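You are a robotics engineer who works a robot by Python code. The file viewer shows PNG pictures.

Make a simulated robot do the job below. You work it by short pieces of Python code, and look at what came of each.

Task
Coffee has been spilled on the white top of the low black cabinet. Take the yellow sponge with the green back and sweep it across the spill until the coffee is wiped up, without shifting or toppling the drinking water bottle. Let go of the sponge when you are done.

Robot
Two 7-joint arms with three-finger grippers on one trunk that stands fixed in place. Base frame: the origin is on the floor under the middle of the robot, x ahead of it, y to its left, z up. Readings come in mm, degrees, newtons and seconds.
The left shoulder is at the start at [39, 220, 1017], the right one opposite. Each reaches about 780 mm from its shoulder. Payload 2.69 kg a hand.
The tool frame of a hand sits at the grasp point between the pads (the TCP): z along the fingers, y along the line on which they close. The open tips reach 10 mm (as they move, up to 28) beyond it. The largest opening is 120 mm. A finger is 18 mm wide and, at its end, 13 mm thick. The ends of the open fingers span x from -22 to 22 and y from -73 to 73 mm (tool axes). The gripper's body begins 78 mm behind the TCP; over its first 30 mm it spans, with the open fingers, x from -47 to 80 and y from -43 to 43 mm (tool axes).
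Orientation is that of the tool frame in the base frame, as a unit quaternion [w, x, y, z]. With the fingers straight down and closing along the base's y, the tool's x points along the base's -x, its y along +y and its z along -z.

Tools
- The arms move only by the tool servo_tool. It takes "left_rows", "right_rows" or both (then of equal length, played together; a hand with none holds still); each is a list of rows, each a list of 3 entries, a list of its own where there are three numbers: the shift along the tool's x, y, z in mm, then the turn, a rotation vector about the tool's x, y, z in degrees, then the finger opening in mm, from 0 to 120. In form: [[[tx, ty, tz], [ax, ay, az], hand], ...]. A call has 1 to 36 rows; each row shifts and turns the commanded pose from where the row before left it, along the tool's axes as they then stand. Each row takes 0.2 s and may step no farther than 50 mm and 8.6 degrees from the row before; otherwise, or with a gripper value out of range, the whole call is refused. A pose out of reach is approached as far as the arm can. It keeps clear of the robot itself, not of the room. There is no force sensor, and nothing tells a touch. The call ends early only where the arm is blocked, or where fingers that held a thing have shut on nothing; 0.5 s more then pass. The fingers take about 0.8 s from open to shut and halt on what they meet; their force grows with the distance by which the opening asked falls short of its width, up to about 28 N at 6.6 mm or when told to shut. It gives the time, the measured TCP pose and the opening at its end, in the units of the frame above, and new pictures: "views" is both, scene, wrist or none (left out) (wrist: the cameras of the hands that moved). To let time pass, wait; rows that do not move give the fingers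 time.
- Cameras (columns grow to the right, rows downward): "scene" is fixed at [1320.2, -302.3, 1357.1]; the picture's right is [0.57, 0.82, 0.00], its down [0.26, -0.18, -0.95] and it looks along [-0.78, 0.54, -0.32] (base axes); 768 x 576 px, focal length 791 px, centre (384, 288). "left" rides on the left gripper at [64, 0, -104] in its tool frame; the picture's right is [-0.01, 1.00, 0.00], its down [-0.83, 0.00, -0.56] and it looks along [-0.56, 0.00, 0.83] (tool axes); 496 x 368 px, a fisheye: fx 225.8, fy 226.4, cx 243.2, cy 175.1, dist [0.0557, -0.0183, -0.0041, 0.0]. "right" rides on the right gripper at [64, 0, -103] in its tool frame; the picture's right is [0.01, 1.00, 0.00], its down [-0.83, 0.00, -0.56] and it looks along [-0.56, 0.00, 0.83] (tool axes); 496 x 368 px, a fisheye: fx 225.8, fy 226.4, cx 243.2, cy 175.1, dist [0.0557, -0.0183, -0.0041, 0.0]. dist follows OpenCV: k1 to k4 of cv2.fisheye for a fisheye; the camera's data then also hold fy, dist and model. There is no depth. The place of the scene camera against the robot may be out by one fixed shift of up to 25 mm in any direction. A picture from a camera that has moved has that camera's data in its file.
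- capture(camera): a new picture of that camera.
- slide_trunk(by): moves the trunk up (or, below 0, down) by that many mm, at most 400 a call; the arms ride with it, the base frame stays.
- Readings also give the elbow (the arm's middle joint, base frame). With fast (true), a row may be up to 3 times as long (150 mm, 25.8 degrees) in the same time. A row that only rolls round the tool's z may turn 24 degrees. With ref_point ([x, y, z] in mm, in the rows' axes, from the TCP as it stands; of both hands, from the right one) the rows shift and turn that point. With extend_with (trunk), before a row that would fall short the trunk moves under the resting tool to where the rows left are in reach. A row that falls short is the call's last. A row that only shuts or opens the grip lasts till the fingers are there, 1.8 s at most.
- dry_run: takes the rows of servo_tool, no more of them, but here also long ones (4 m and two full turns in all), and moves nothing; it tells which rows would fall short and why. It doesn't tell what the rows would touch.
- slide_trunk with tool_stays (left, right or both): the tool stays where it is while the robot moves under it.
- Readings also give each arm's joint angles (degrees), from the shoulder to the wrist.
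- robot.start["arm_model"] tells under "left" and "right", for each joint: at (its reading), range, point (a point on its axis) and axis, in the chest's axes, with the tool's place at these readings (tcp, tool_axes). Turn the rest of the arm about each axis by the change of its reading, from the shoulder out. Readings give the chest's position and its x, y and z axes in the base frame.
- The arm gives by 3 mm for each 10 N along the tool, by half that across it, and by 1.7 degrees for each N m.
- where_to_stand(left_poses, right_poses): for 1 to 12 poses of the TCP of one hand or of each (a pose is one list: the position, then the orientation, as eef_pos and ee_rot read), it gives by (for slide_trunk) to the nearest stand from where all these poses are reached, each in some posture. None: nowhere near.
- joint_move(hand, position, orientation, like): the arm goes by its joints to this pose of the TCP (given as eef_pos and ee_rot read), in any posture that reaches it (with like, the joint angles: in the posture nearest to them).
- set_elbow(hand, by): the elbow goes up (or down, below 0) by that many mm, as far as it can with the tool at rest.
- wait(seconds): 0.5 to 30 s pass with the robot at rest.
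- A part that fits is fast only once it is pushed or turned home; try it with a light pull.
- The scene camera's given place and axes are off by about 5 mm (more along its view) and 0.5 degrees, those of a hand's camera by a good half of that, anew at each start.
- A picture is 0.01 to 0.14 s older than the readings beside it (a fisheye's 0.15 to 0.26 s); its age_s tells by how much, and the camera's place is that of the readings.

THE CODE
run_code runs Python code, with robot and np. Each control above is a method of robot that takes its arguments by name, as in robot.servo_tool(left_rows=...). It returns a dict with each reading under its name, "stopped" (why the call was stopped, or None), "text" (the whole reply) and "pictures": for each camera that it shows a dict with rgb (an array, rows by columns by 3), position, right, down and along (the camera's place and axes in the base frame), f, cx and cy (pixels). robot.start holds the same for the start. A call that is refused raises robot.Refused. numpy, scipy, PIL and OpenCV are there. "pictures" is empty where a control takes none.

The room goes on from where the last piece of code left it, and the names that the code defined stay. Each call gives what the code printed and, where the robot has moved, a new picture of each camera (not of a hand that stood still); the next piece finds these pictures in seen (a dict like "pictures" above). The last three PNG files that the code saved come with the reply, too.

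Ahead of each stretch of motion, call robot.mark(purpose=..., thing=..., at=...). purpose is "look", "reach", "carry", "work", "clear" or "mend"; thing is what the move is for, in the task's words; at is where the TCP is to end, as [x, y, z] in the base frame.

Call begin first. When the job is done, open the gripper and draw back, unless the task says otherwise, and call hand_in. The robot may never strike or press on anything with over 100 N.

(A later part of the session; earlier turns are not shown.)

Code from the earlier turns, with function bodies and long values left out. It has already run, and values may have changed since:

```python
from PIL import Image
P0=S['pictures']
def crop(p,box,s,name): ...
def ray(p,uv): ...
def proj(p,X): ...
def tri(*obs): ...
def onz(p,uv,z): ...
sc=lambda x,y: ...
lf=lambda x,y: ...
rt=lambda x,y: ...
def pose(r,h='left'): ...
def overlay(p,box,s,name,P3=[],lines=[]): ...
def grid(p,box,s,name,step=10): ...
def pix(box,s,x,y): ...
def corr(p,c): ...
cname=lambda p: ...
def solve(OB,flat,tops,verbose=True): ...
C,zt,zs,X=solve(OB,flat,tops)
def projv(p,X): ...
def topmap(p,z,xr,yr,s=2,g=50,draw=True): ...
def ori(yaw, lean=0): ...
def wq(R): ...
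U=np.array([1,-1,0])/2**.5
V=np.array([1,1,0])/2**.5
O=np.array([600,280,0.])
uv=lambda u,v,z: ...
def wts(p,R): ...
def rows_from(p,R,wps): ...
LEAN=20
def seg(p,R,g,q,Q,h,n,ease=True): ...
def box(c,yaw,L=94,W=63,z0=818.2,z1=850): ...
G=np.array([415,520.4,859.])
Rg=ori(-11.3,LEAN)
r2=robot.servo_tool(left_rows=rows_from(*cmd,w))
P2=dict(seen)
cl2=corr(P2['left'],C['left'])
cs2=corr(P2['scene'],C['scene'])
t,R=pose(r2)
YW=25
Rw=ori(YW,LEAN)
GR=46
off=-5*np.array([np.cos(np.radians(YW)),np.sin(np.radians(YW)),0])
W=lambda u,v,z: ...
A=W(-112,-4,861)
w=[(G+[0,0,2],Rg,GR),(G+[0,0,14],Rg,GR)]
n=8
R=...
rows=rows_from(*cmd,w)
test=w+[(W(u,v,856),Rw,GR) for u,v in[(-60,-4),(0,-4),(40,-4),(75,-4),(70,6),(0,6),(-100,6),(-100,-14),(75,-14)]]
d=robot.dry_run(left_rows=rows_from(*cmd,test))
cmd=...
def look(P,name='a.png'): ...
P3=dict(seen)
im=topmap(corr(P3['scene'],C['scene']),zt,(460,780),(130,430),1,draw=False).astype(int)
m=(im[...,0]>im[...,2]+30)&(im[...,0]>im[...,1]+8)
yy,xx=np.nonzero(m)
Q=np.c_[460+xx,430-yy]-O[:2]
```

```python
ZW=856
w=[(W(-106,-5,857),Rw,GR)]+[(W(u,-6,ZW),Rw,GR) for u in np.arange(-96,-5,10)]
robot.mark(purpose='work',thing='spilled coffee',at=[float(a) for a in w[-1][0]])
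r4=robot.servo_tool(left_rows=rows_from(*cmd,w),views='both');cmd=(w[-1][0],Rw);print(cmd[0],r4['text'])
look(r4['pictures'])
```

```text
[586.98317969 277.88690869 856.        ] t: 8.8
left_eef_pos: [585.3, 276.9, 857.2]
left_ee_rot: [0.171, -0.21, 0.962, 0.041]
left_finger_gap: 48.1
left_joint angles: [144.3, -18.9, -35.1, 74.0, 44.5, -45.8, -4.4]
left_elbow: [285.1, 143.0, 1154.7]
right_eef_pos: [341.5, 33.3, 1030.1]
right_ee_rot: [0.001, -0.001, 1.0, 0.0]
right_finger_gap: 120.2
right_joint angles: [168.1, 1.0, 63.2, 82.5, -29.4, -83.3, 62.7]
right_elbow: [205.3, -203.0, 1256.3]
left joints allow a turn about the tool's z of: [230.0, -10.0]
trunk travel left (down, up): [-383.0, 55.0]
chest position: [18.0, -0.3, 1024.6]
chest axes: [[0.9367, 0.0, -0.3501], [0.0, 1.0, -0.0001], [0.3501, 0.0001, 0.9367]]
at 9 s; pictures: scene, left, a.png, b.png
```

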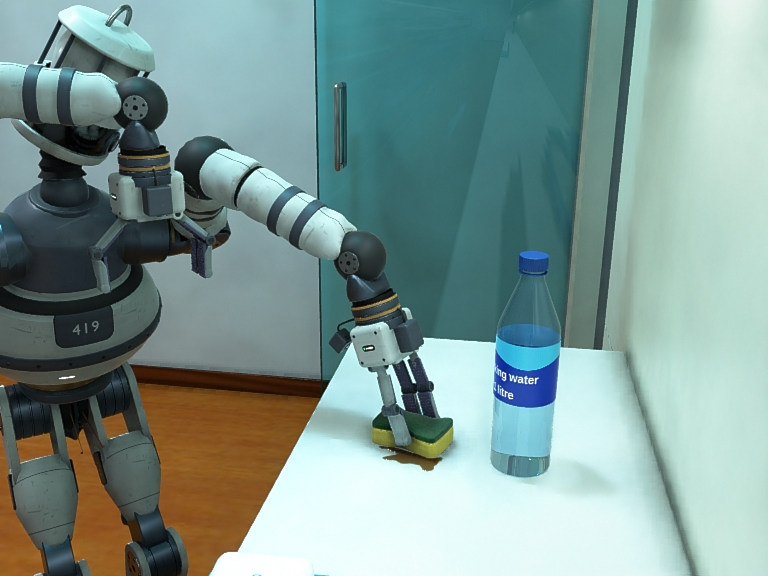

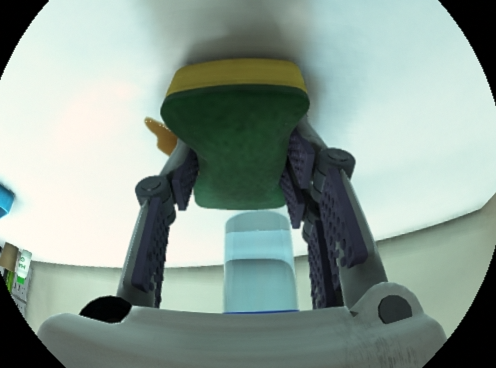

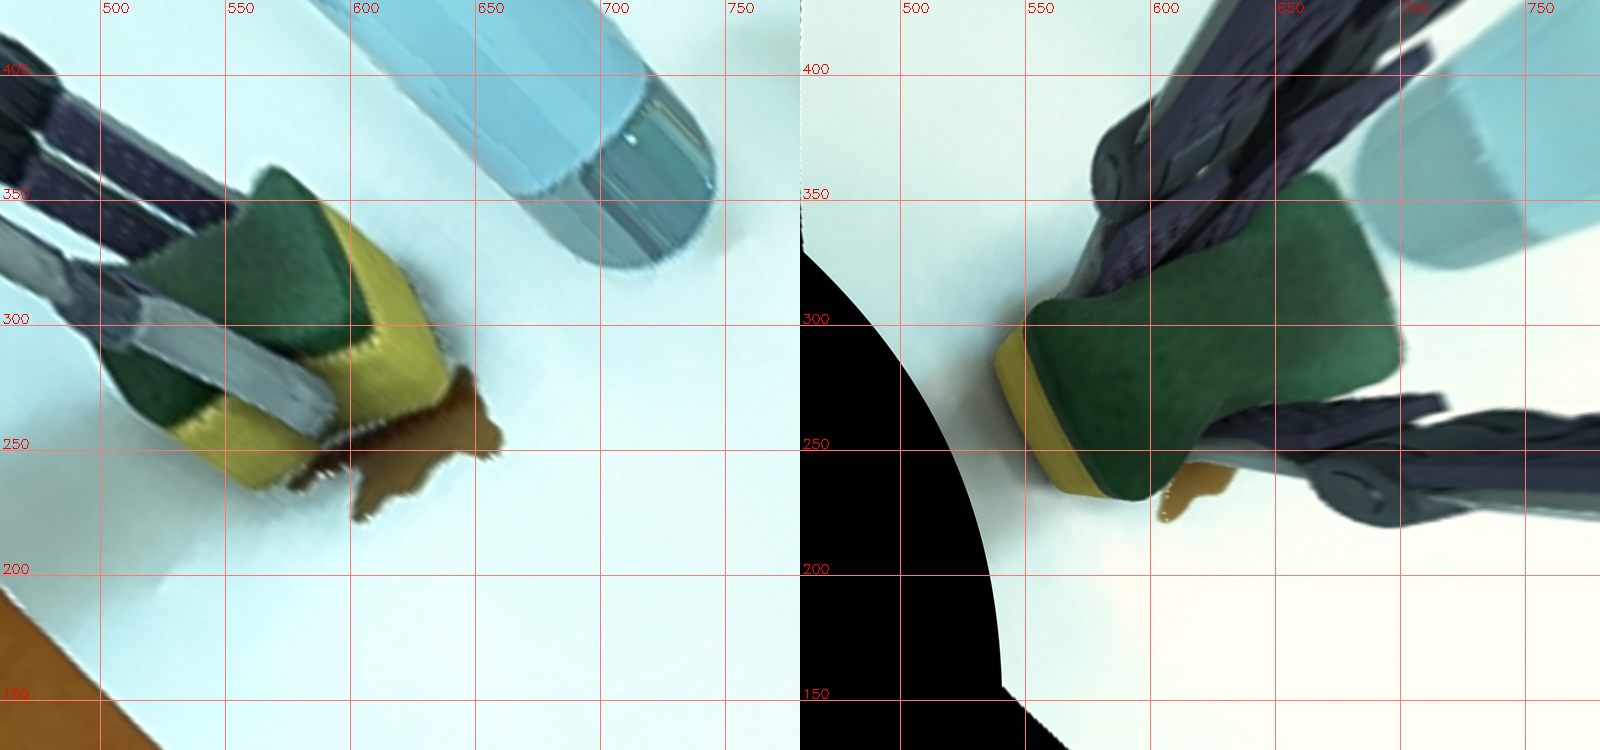

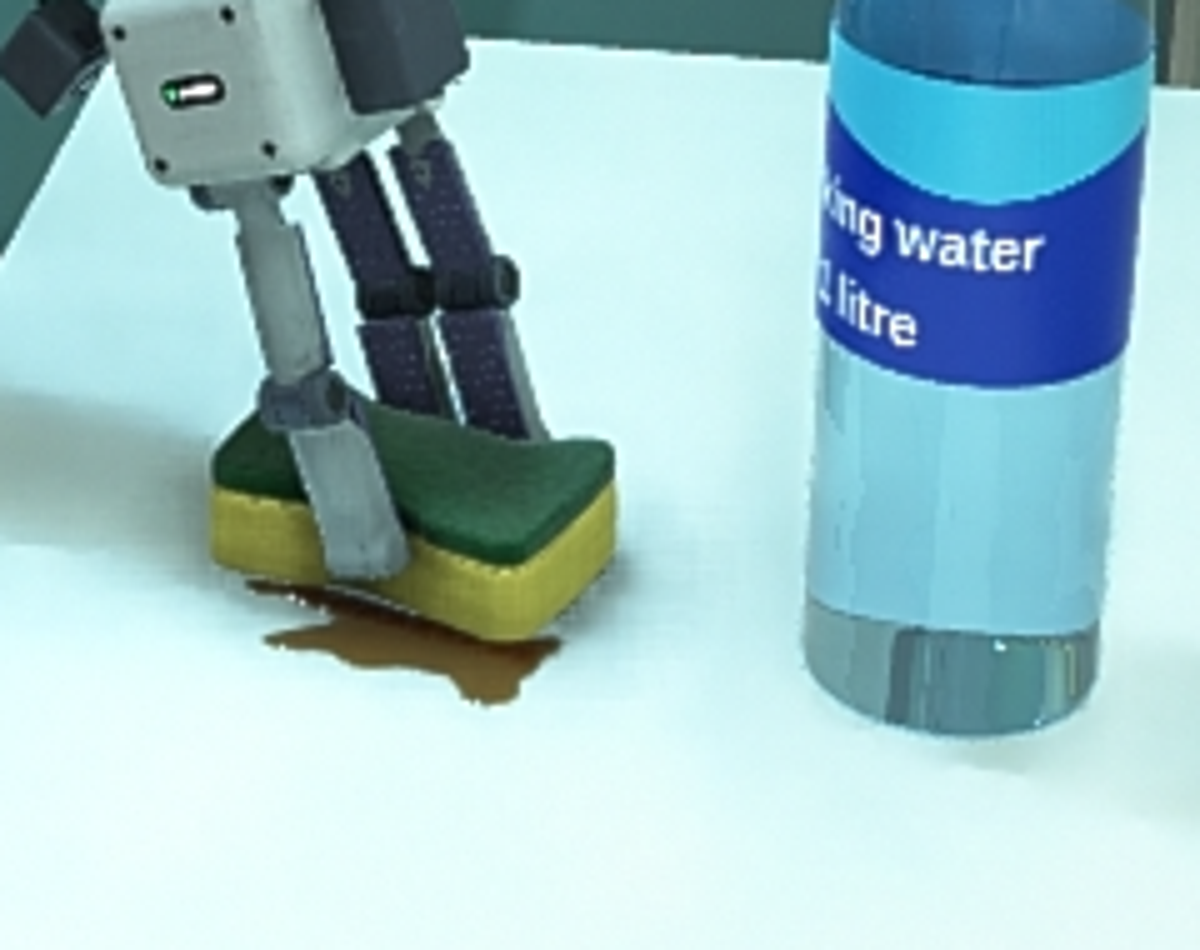

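```python
w=[(W(u,v,ZW-.5),Rw,GR) for u,v in zip(np.linspace(4,76,8),[-5,-4,-3,-2,-2,-2,-2,-2])]
rows=rows_from(*cmd,w);d=robot.dry_run(left_rows=rows);print(d['text'])
if d['text'].startswith('every'):
    robot.mark(purpose='work',thing='spilled coffee',at=[float(a) for a in w[-1][0]])
    r5=robot.servo_tool(left_rows=rows,views='both');cmd=(w[-1][0],Rw);print(cmd[0],r5['text'])
    look(r5['pictures'])
```

```text
every row is in reach
[647.79436287 222.73257976 855.5       ] t: 10.8
left_eef_pos: [645.2, 223.4, 856.9]
left_ee_rot: [0.168, -0.212, 0.962, 0.041]
left_finger_gap: 48.1
left_joint angles: [132.0, -15.5, -35.1, 42.8, 33.0, -58.2, 16.5]
left_elbow: [312.0, 159.1, 1101.5]
right_eef_pos: [341.6, 33.3, 1030.1]
right_ee_rot: [0.001, -0.001, 1.0, 0.0]
right_finger_gap: 120.2
right_joint angles: [168.1, 1.0, 63.2, 82.6, -29.4, -83.2, 62.7]
right_elbow: [203.5, -201.4, 1259.1]
left joints allow a turn about the tool's z of: [210.0, -20.0]
trunk travel left (down, up): [-383.0, 55.0]
chest position: [18.0, -0.4, 1025.1]
chest axes: [[0.9371, 0.0, -0.3491], [0.0, 1.0, 0.0], [0.3491, 0.0001, 0.9371]]
at 11 s; pictures: scene, left, a.png, b.png
```

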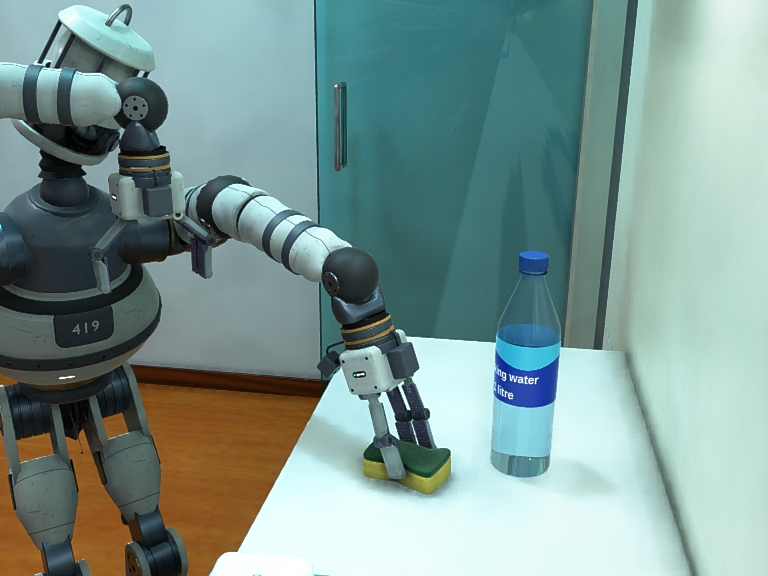

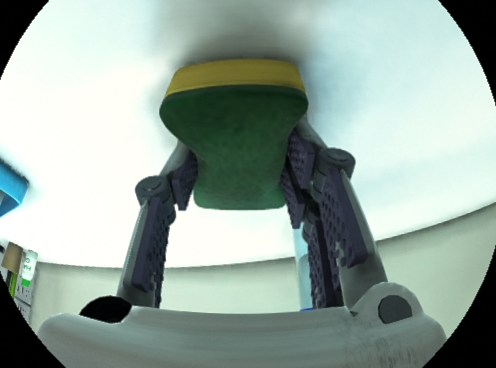

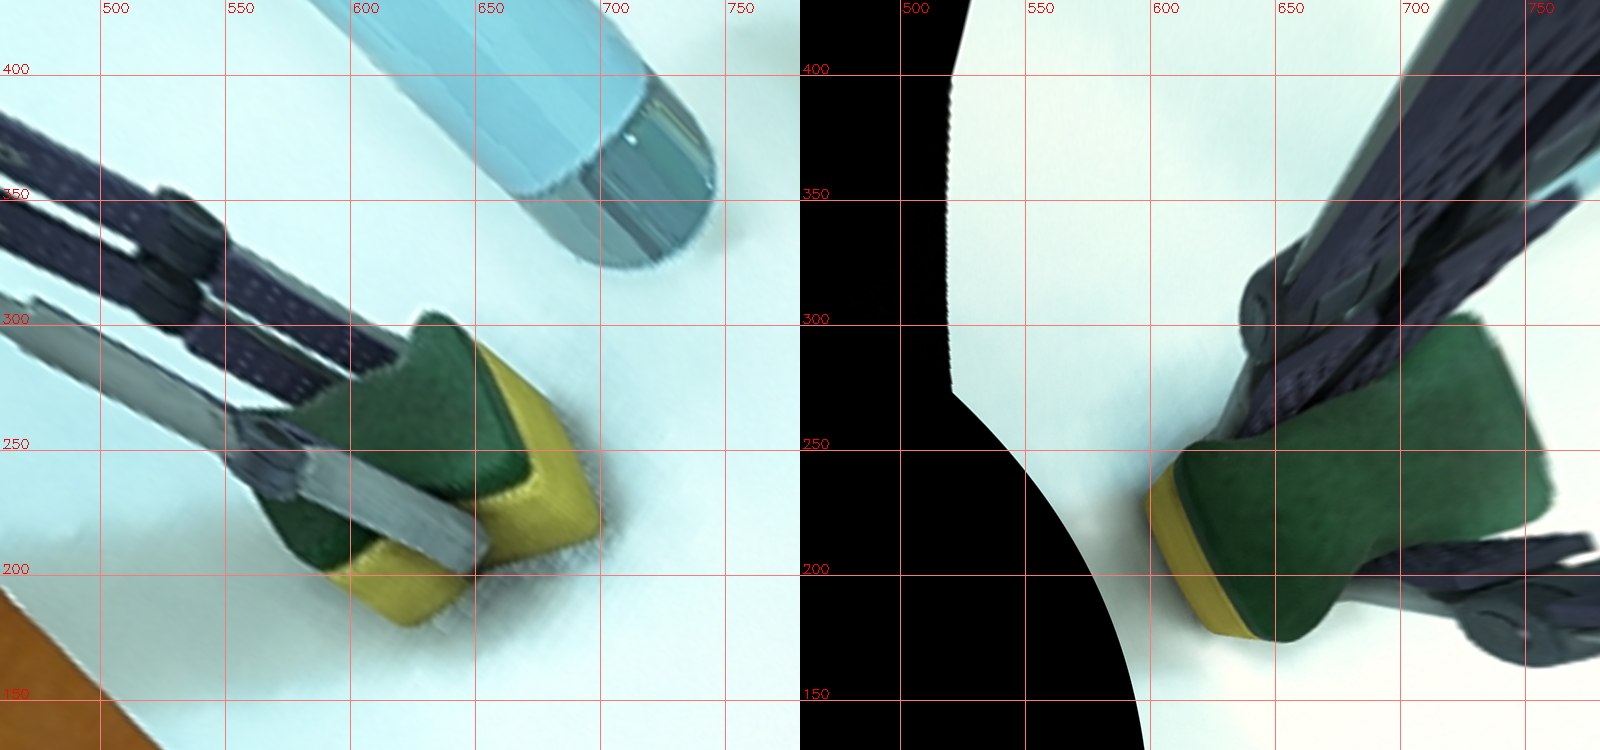

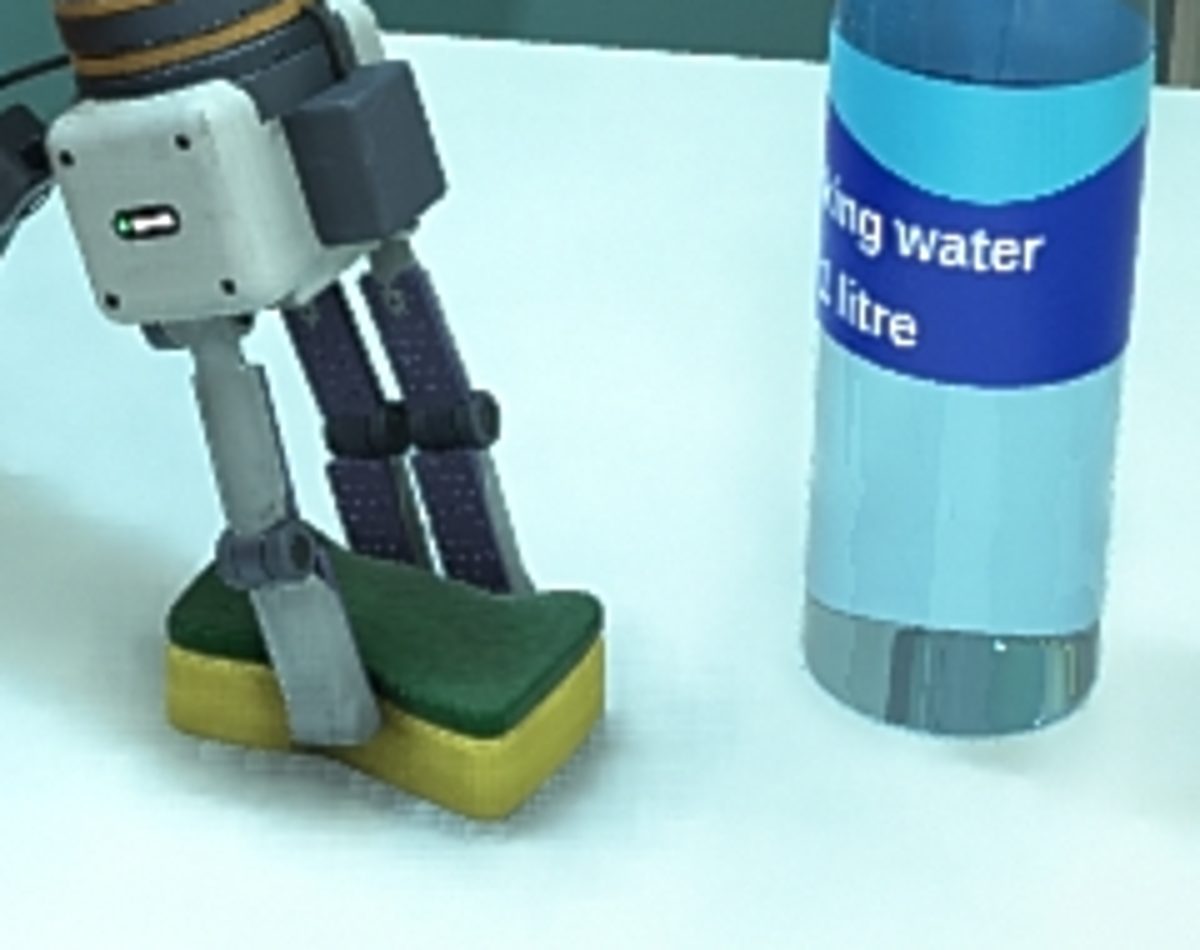

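```python
us=[68,56,42,26,10,-6,-22,-38,-54,-70,-86,-100]
w=[(W(u,v,ZW-.5),Rw,GR) for u,v in zip(us,[-2,-3,-4,-5,-6,-6,-5,-4,-4,-4,-4,-4])]
rows=rows_from(*cmd,w);d=robot.dry_run(left_rows=rows);print(d['text'])
if d['text'].startswith('every'):
    robot.mark(purpose='work',thing='spilled coffee',at=[float(a) for a in w[-1][0]])
    r6=robot.servo_tool(left_rows=rows,views='both');cmd=(w[-1][0],Rw);print(cmd[0],r6['text'])
    look(r6['pictures'])
    a=r6['pictures']['scene']['rgb'][390:520,330:490].astype(float)
    Image.fromarray(np.clip((a-170)*3,0,255).astype('u1')).resize((1120,910),Image.BICUBIC).save('c.png')
```

```text
every row is in reach
[521.92935582 345.76915969 855.5       ] t: 13.6
left_eef_pos: [521.5, 344.1, 857.9]
left_ee_rot: [0.173, -0.21, 0.962, 0.035]
left_finger_gap: 47.4
left_joint angles: [157.9, -6.3, -25.2, 93.5, 33.9, -31.5, -13.5]
left_elbow: [255.9, 199.3, 1211.5]
right_eef_pos: [342.5, 32.6, 1029.7]
right_ee_rot: [0.001, -0.001, 1.0, 0.0]
right_finger_gap: 120.2
right_joint angles: [168.5, 1.0, 63.3, 82.4, -29.3, -83.5, 62.7]
right_elbow: [205.8, -198.9, 1255.9]
left joints allow a turn about the tool's z of: [230.0, -130.0]
trunk travel left (down, up): [-383.0, 55.0]
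chest position: [20.4, -0.7, 1022.9]
chest axes: [[0.9351, 0.0002, -0.3543], [0.0, 1.0, 0.0004], [0.3543, -0.0004, 0.9351]]
at 14 s; pictures: scene, left, a.png, b.png, c.png
```

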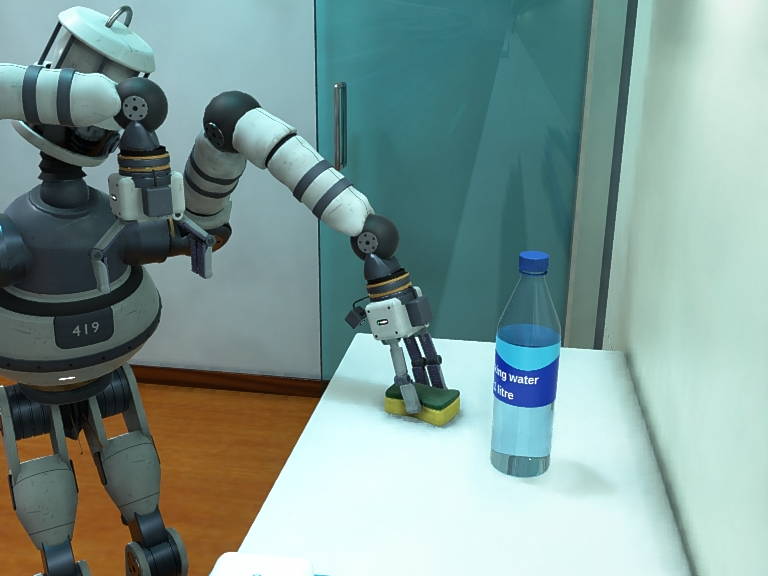

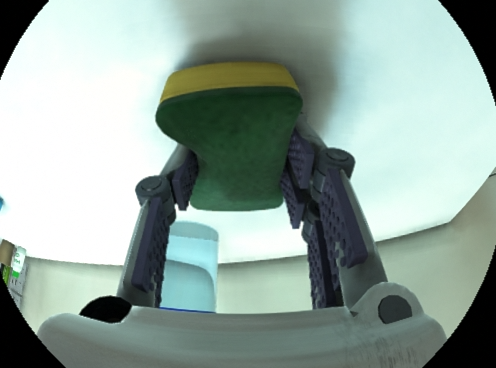

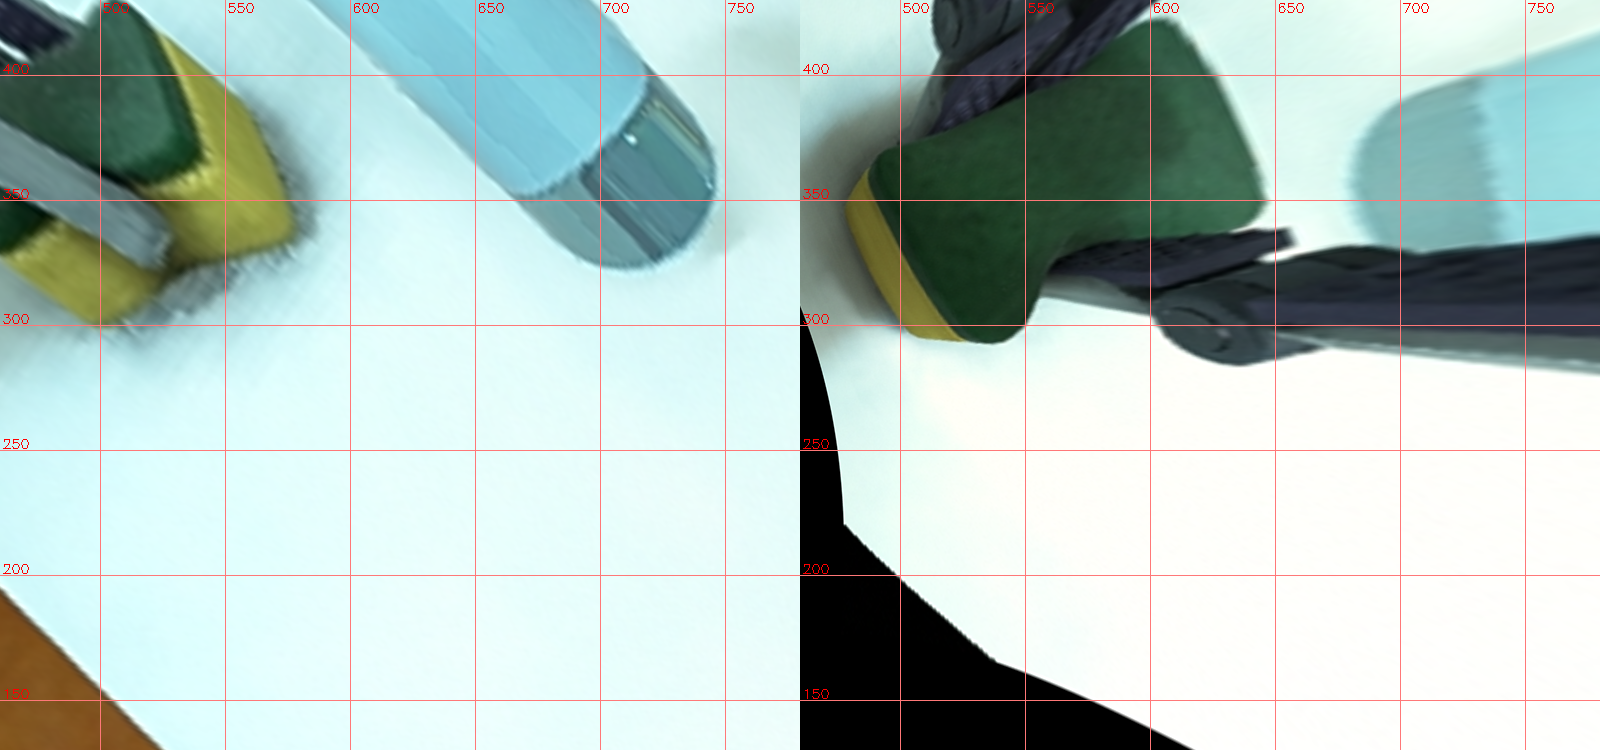

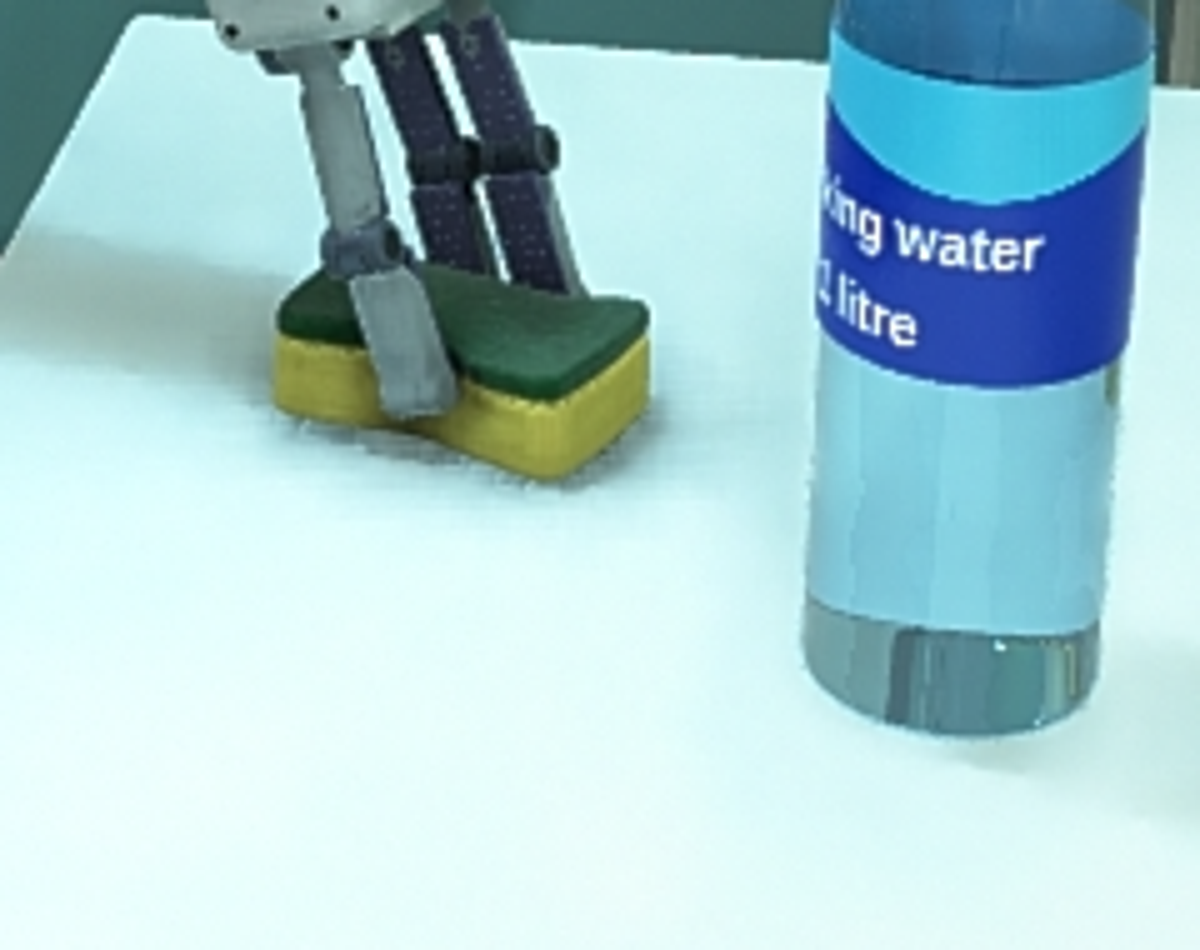

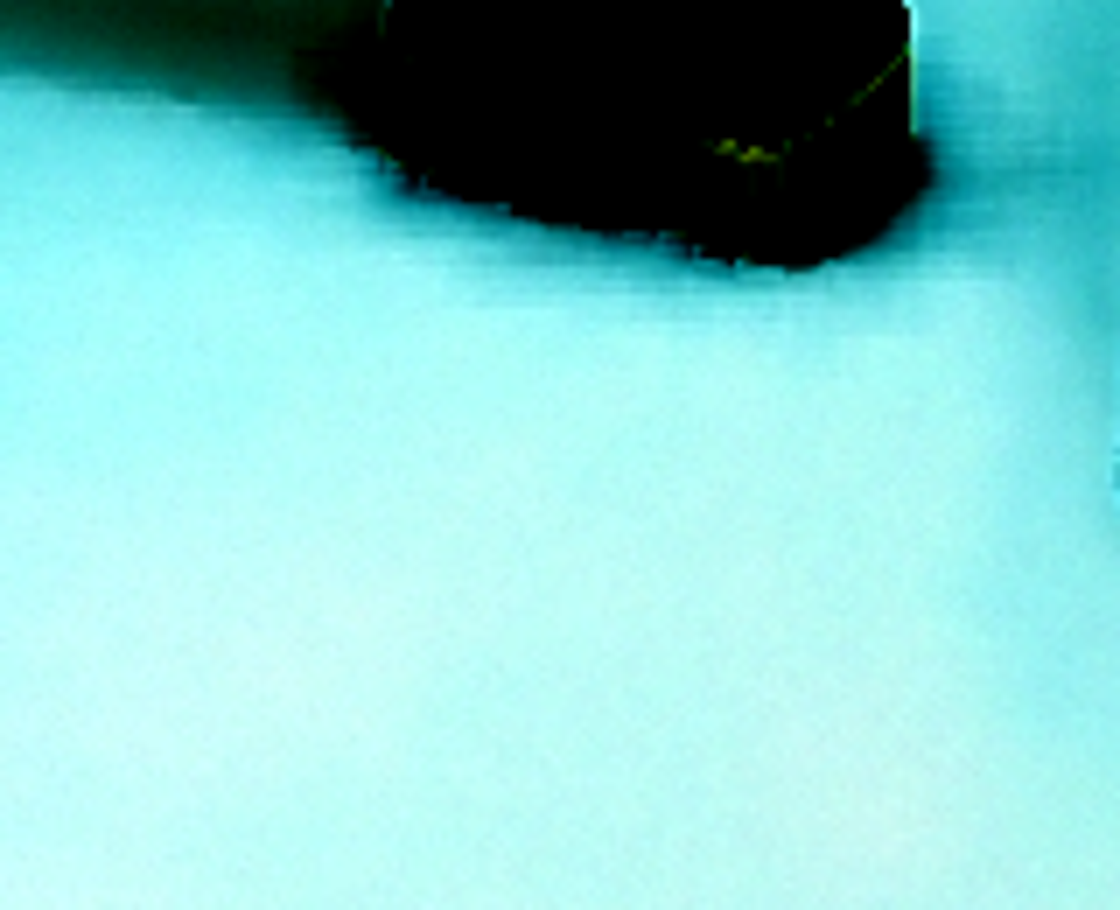

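```python
E=np.array([415,520,858.])
w=[(cmd[0]+[-2,3,12],Rw,GR)]
for i,(p,R,g) in enumerate(seg(w[0][0],Rw,GR,E,Rg,GR,8)):
    p=p.copy();p[2]=[880,887,890,890,889,885,877,867][i];w.append((p,R,g))
w+=[(E+[0,0,3],Rg,GR),(E,Rg,GR)]
rows=rows_from(*cmd,w);d=robot.dry_run(left_rows=rows);print(d['text'])
if d['text'].startswith('every'):
    robot.mark(purpose='carry',thing='yellow sponge with the green back',at=[float(a) for a in E])
    r7=robot.servo_tool(left_rows=rows,views='both');cmd=(E,Rg);print(r7['text'])
    look(r7['pictures'])
```

```text
every row is in reach
t: 16.3
left_eef_pos: [414.3, 520.0, 858.9]
left_ee_rot: [0.17, 0.098, 0.98, -0.018]
left_finger_gap: 47.4
left_joint angles: [165.9, 24.1, -42.5, 89.1, 36.3, -45.0, -82.8]
left_elbow: [201.8, 354.9, 1216.3]
right_eef_pos: [342.3, 32.9, 1029.7]
right_ee_rot: [0.001, -0.001, 1.0, 0.0]
right_finger_gap: 120.2
right_joint angles: [168.6, 1.0, 63.4, 82.3, -29.3, -83.5, 62.7]
right_elbow: [205.8, -198.9, 1255.9]
left joints allow a turn about the tool's z of: [90.0, -270.0]
trunk travel left (down, up): [-383.0, 55.0]
chest position: [20.4, -0.5, 1022.4]
chest axes: [[0.9347, 0.0001, -0.3554], [0.0, 1.0, 0.0002], [0.3554, -0.0002, 0.9347]]
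at 16 s; pictures: scene, left, a.png, b.png
```

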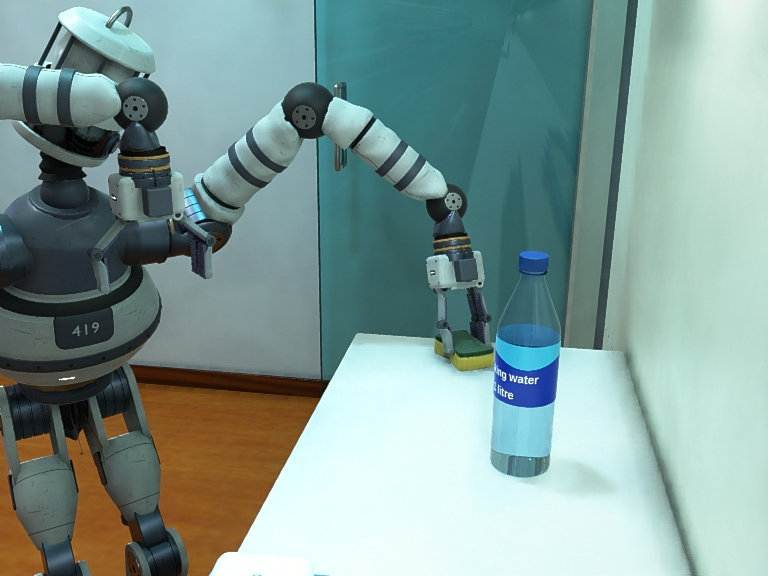

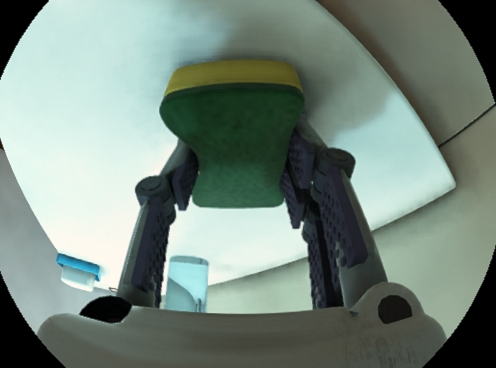

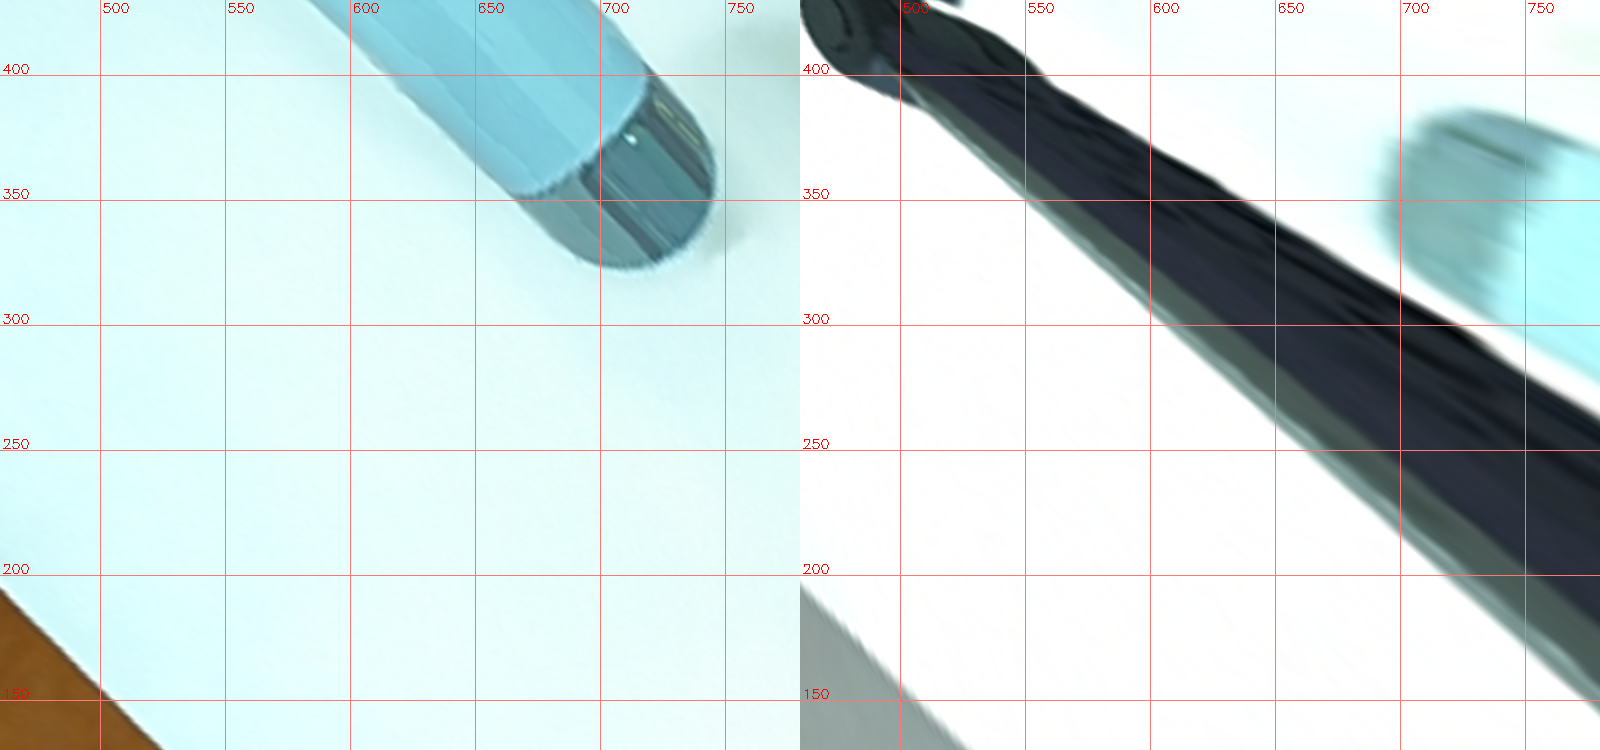

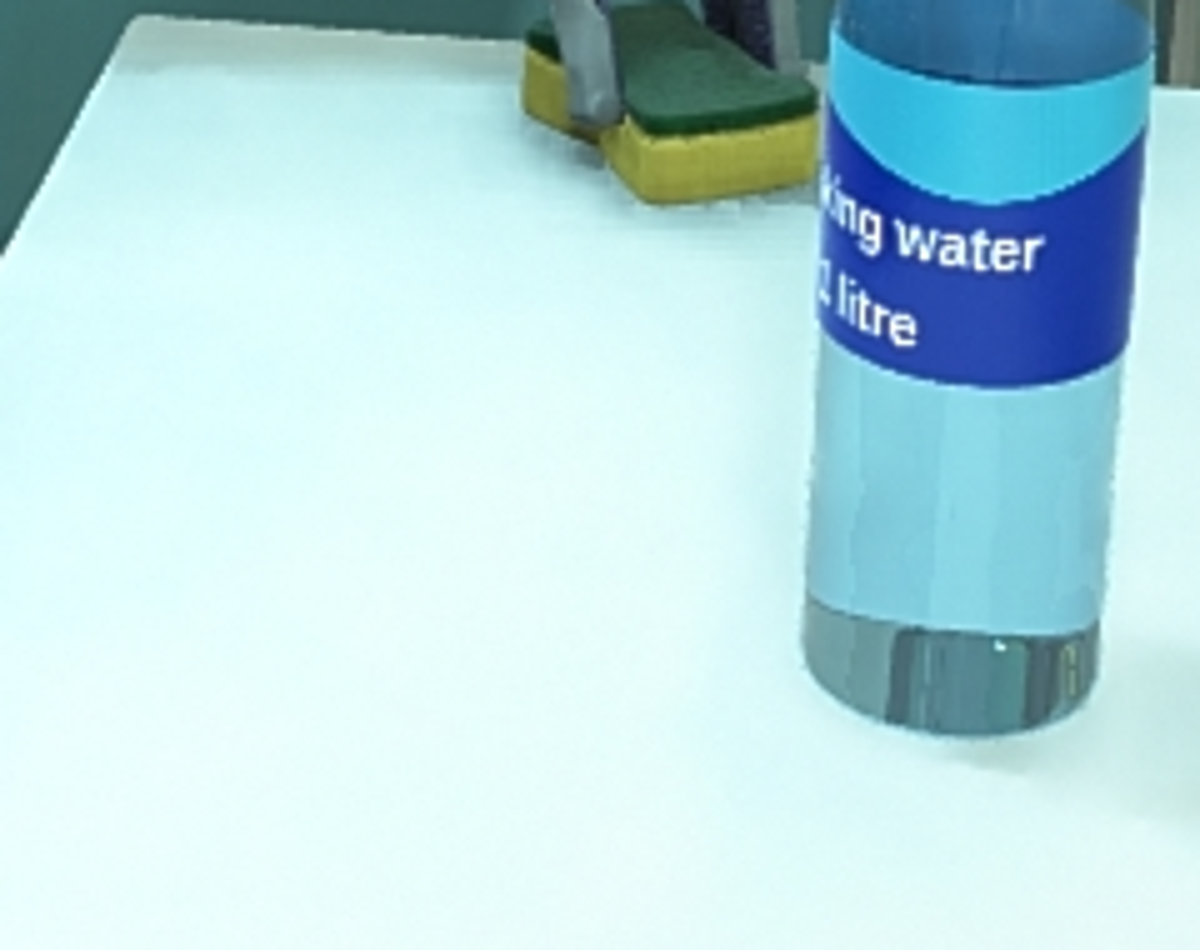

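```python
F=E-Rg.apply([0,0,130])+[0,-10,0]
w=[(E,Rg,92)]+seg(E,Rg,92,F,Rg,120,5)
rows=rows_from(*cmd,w);d=robot.dry_run(left_rows=rows);print(d['text'])
if d['text'].startswith('every'):
    robot.mark(purpose='clear',thing='yellow sponge with the green back',at=[float(a) for a in F])
    r8=robot.servo_tool(left_rows=rows,views='both');cmd=(F,Rg);print(r8['text'])
    Image.fromarray(np.hstack([P['scene']['rgb'][230:576,200:660] for P in (P0,r8['pictures'])])).resize((1840,692),Image.BICUBIC).save('a.png')
```

```text
every row is in reach
t: 18.9
left_eef_pos: [371.0, 520.3, 981.6]
left_ee_rot: [0.172, 0.096, 0.98, -0.018]
left_finger_gap: 120.0
left_joint angles: [165.1, 7.6, -68.0, 88.2, 52.3, -72.8, -92.2]
left_elbow: [211.4, 285.4, 1240.4]
right_eef_pos: [342.5, 33.1, 1029.5]
right_ee_rot: [0.001, -0.001, 1.0, 0.0]
right_finger_gap: 120.2
right_joint angles: [168.3, 1.0, 63.2, 82.5, -29.3, -83.3, 62.7]
right_elbow: [204.1, -199.4, 1257.6]
left joints allow a turn about the tool's z of: [80.0, -270.0]
trunk travel left (down, up): [-383.0, 55.0]
chest position: [19.4, 0.3, 1024.1]
chest axes: [[0.9359, -0.0001, -0.3523], [0.0, 1.0, -0.0001], [0.3523, 0.0001, 0.9359]]
at 19 s; pictures: scene, left, a.png
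```

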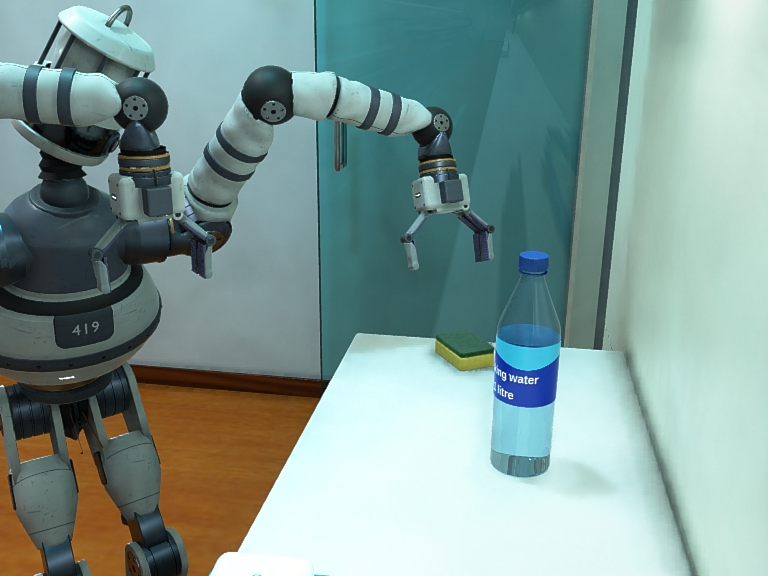

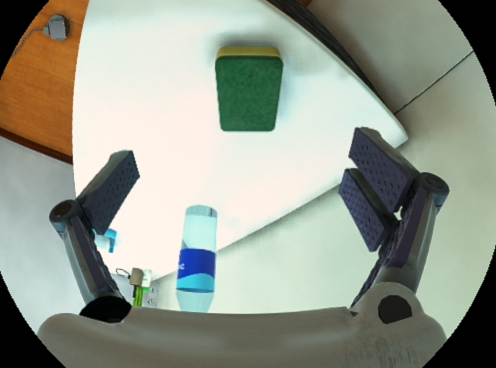

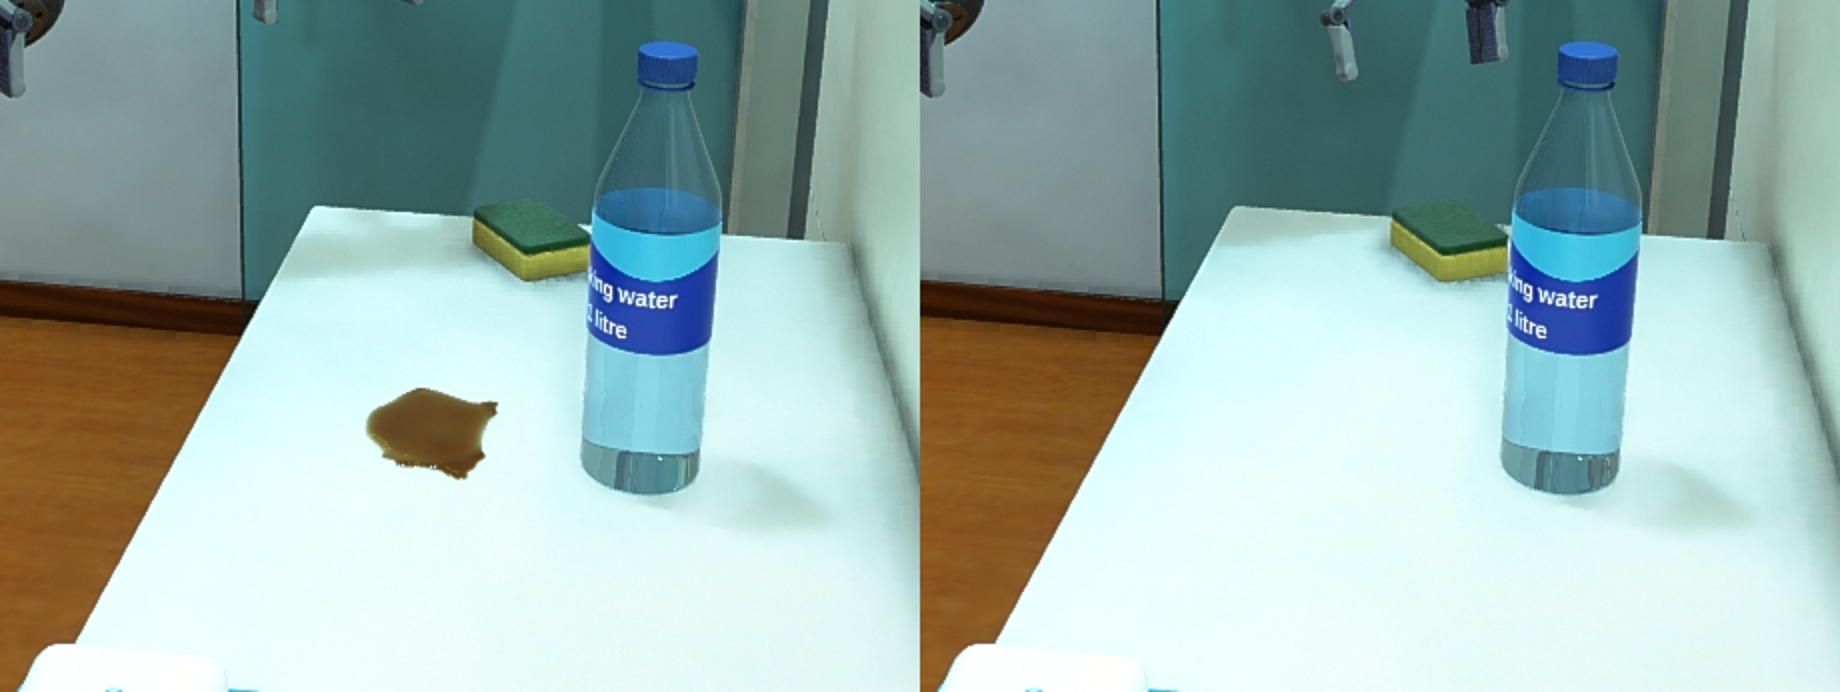

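Request:
hand_in()

```text
Handed in.
```

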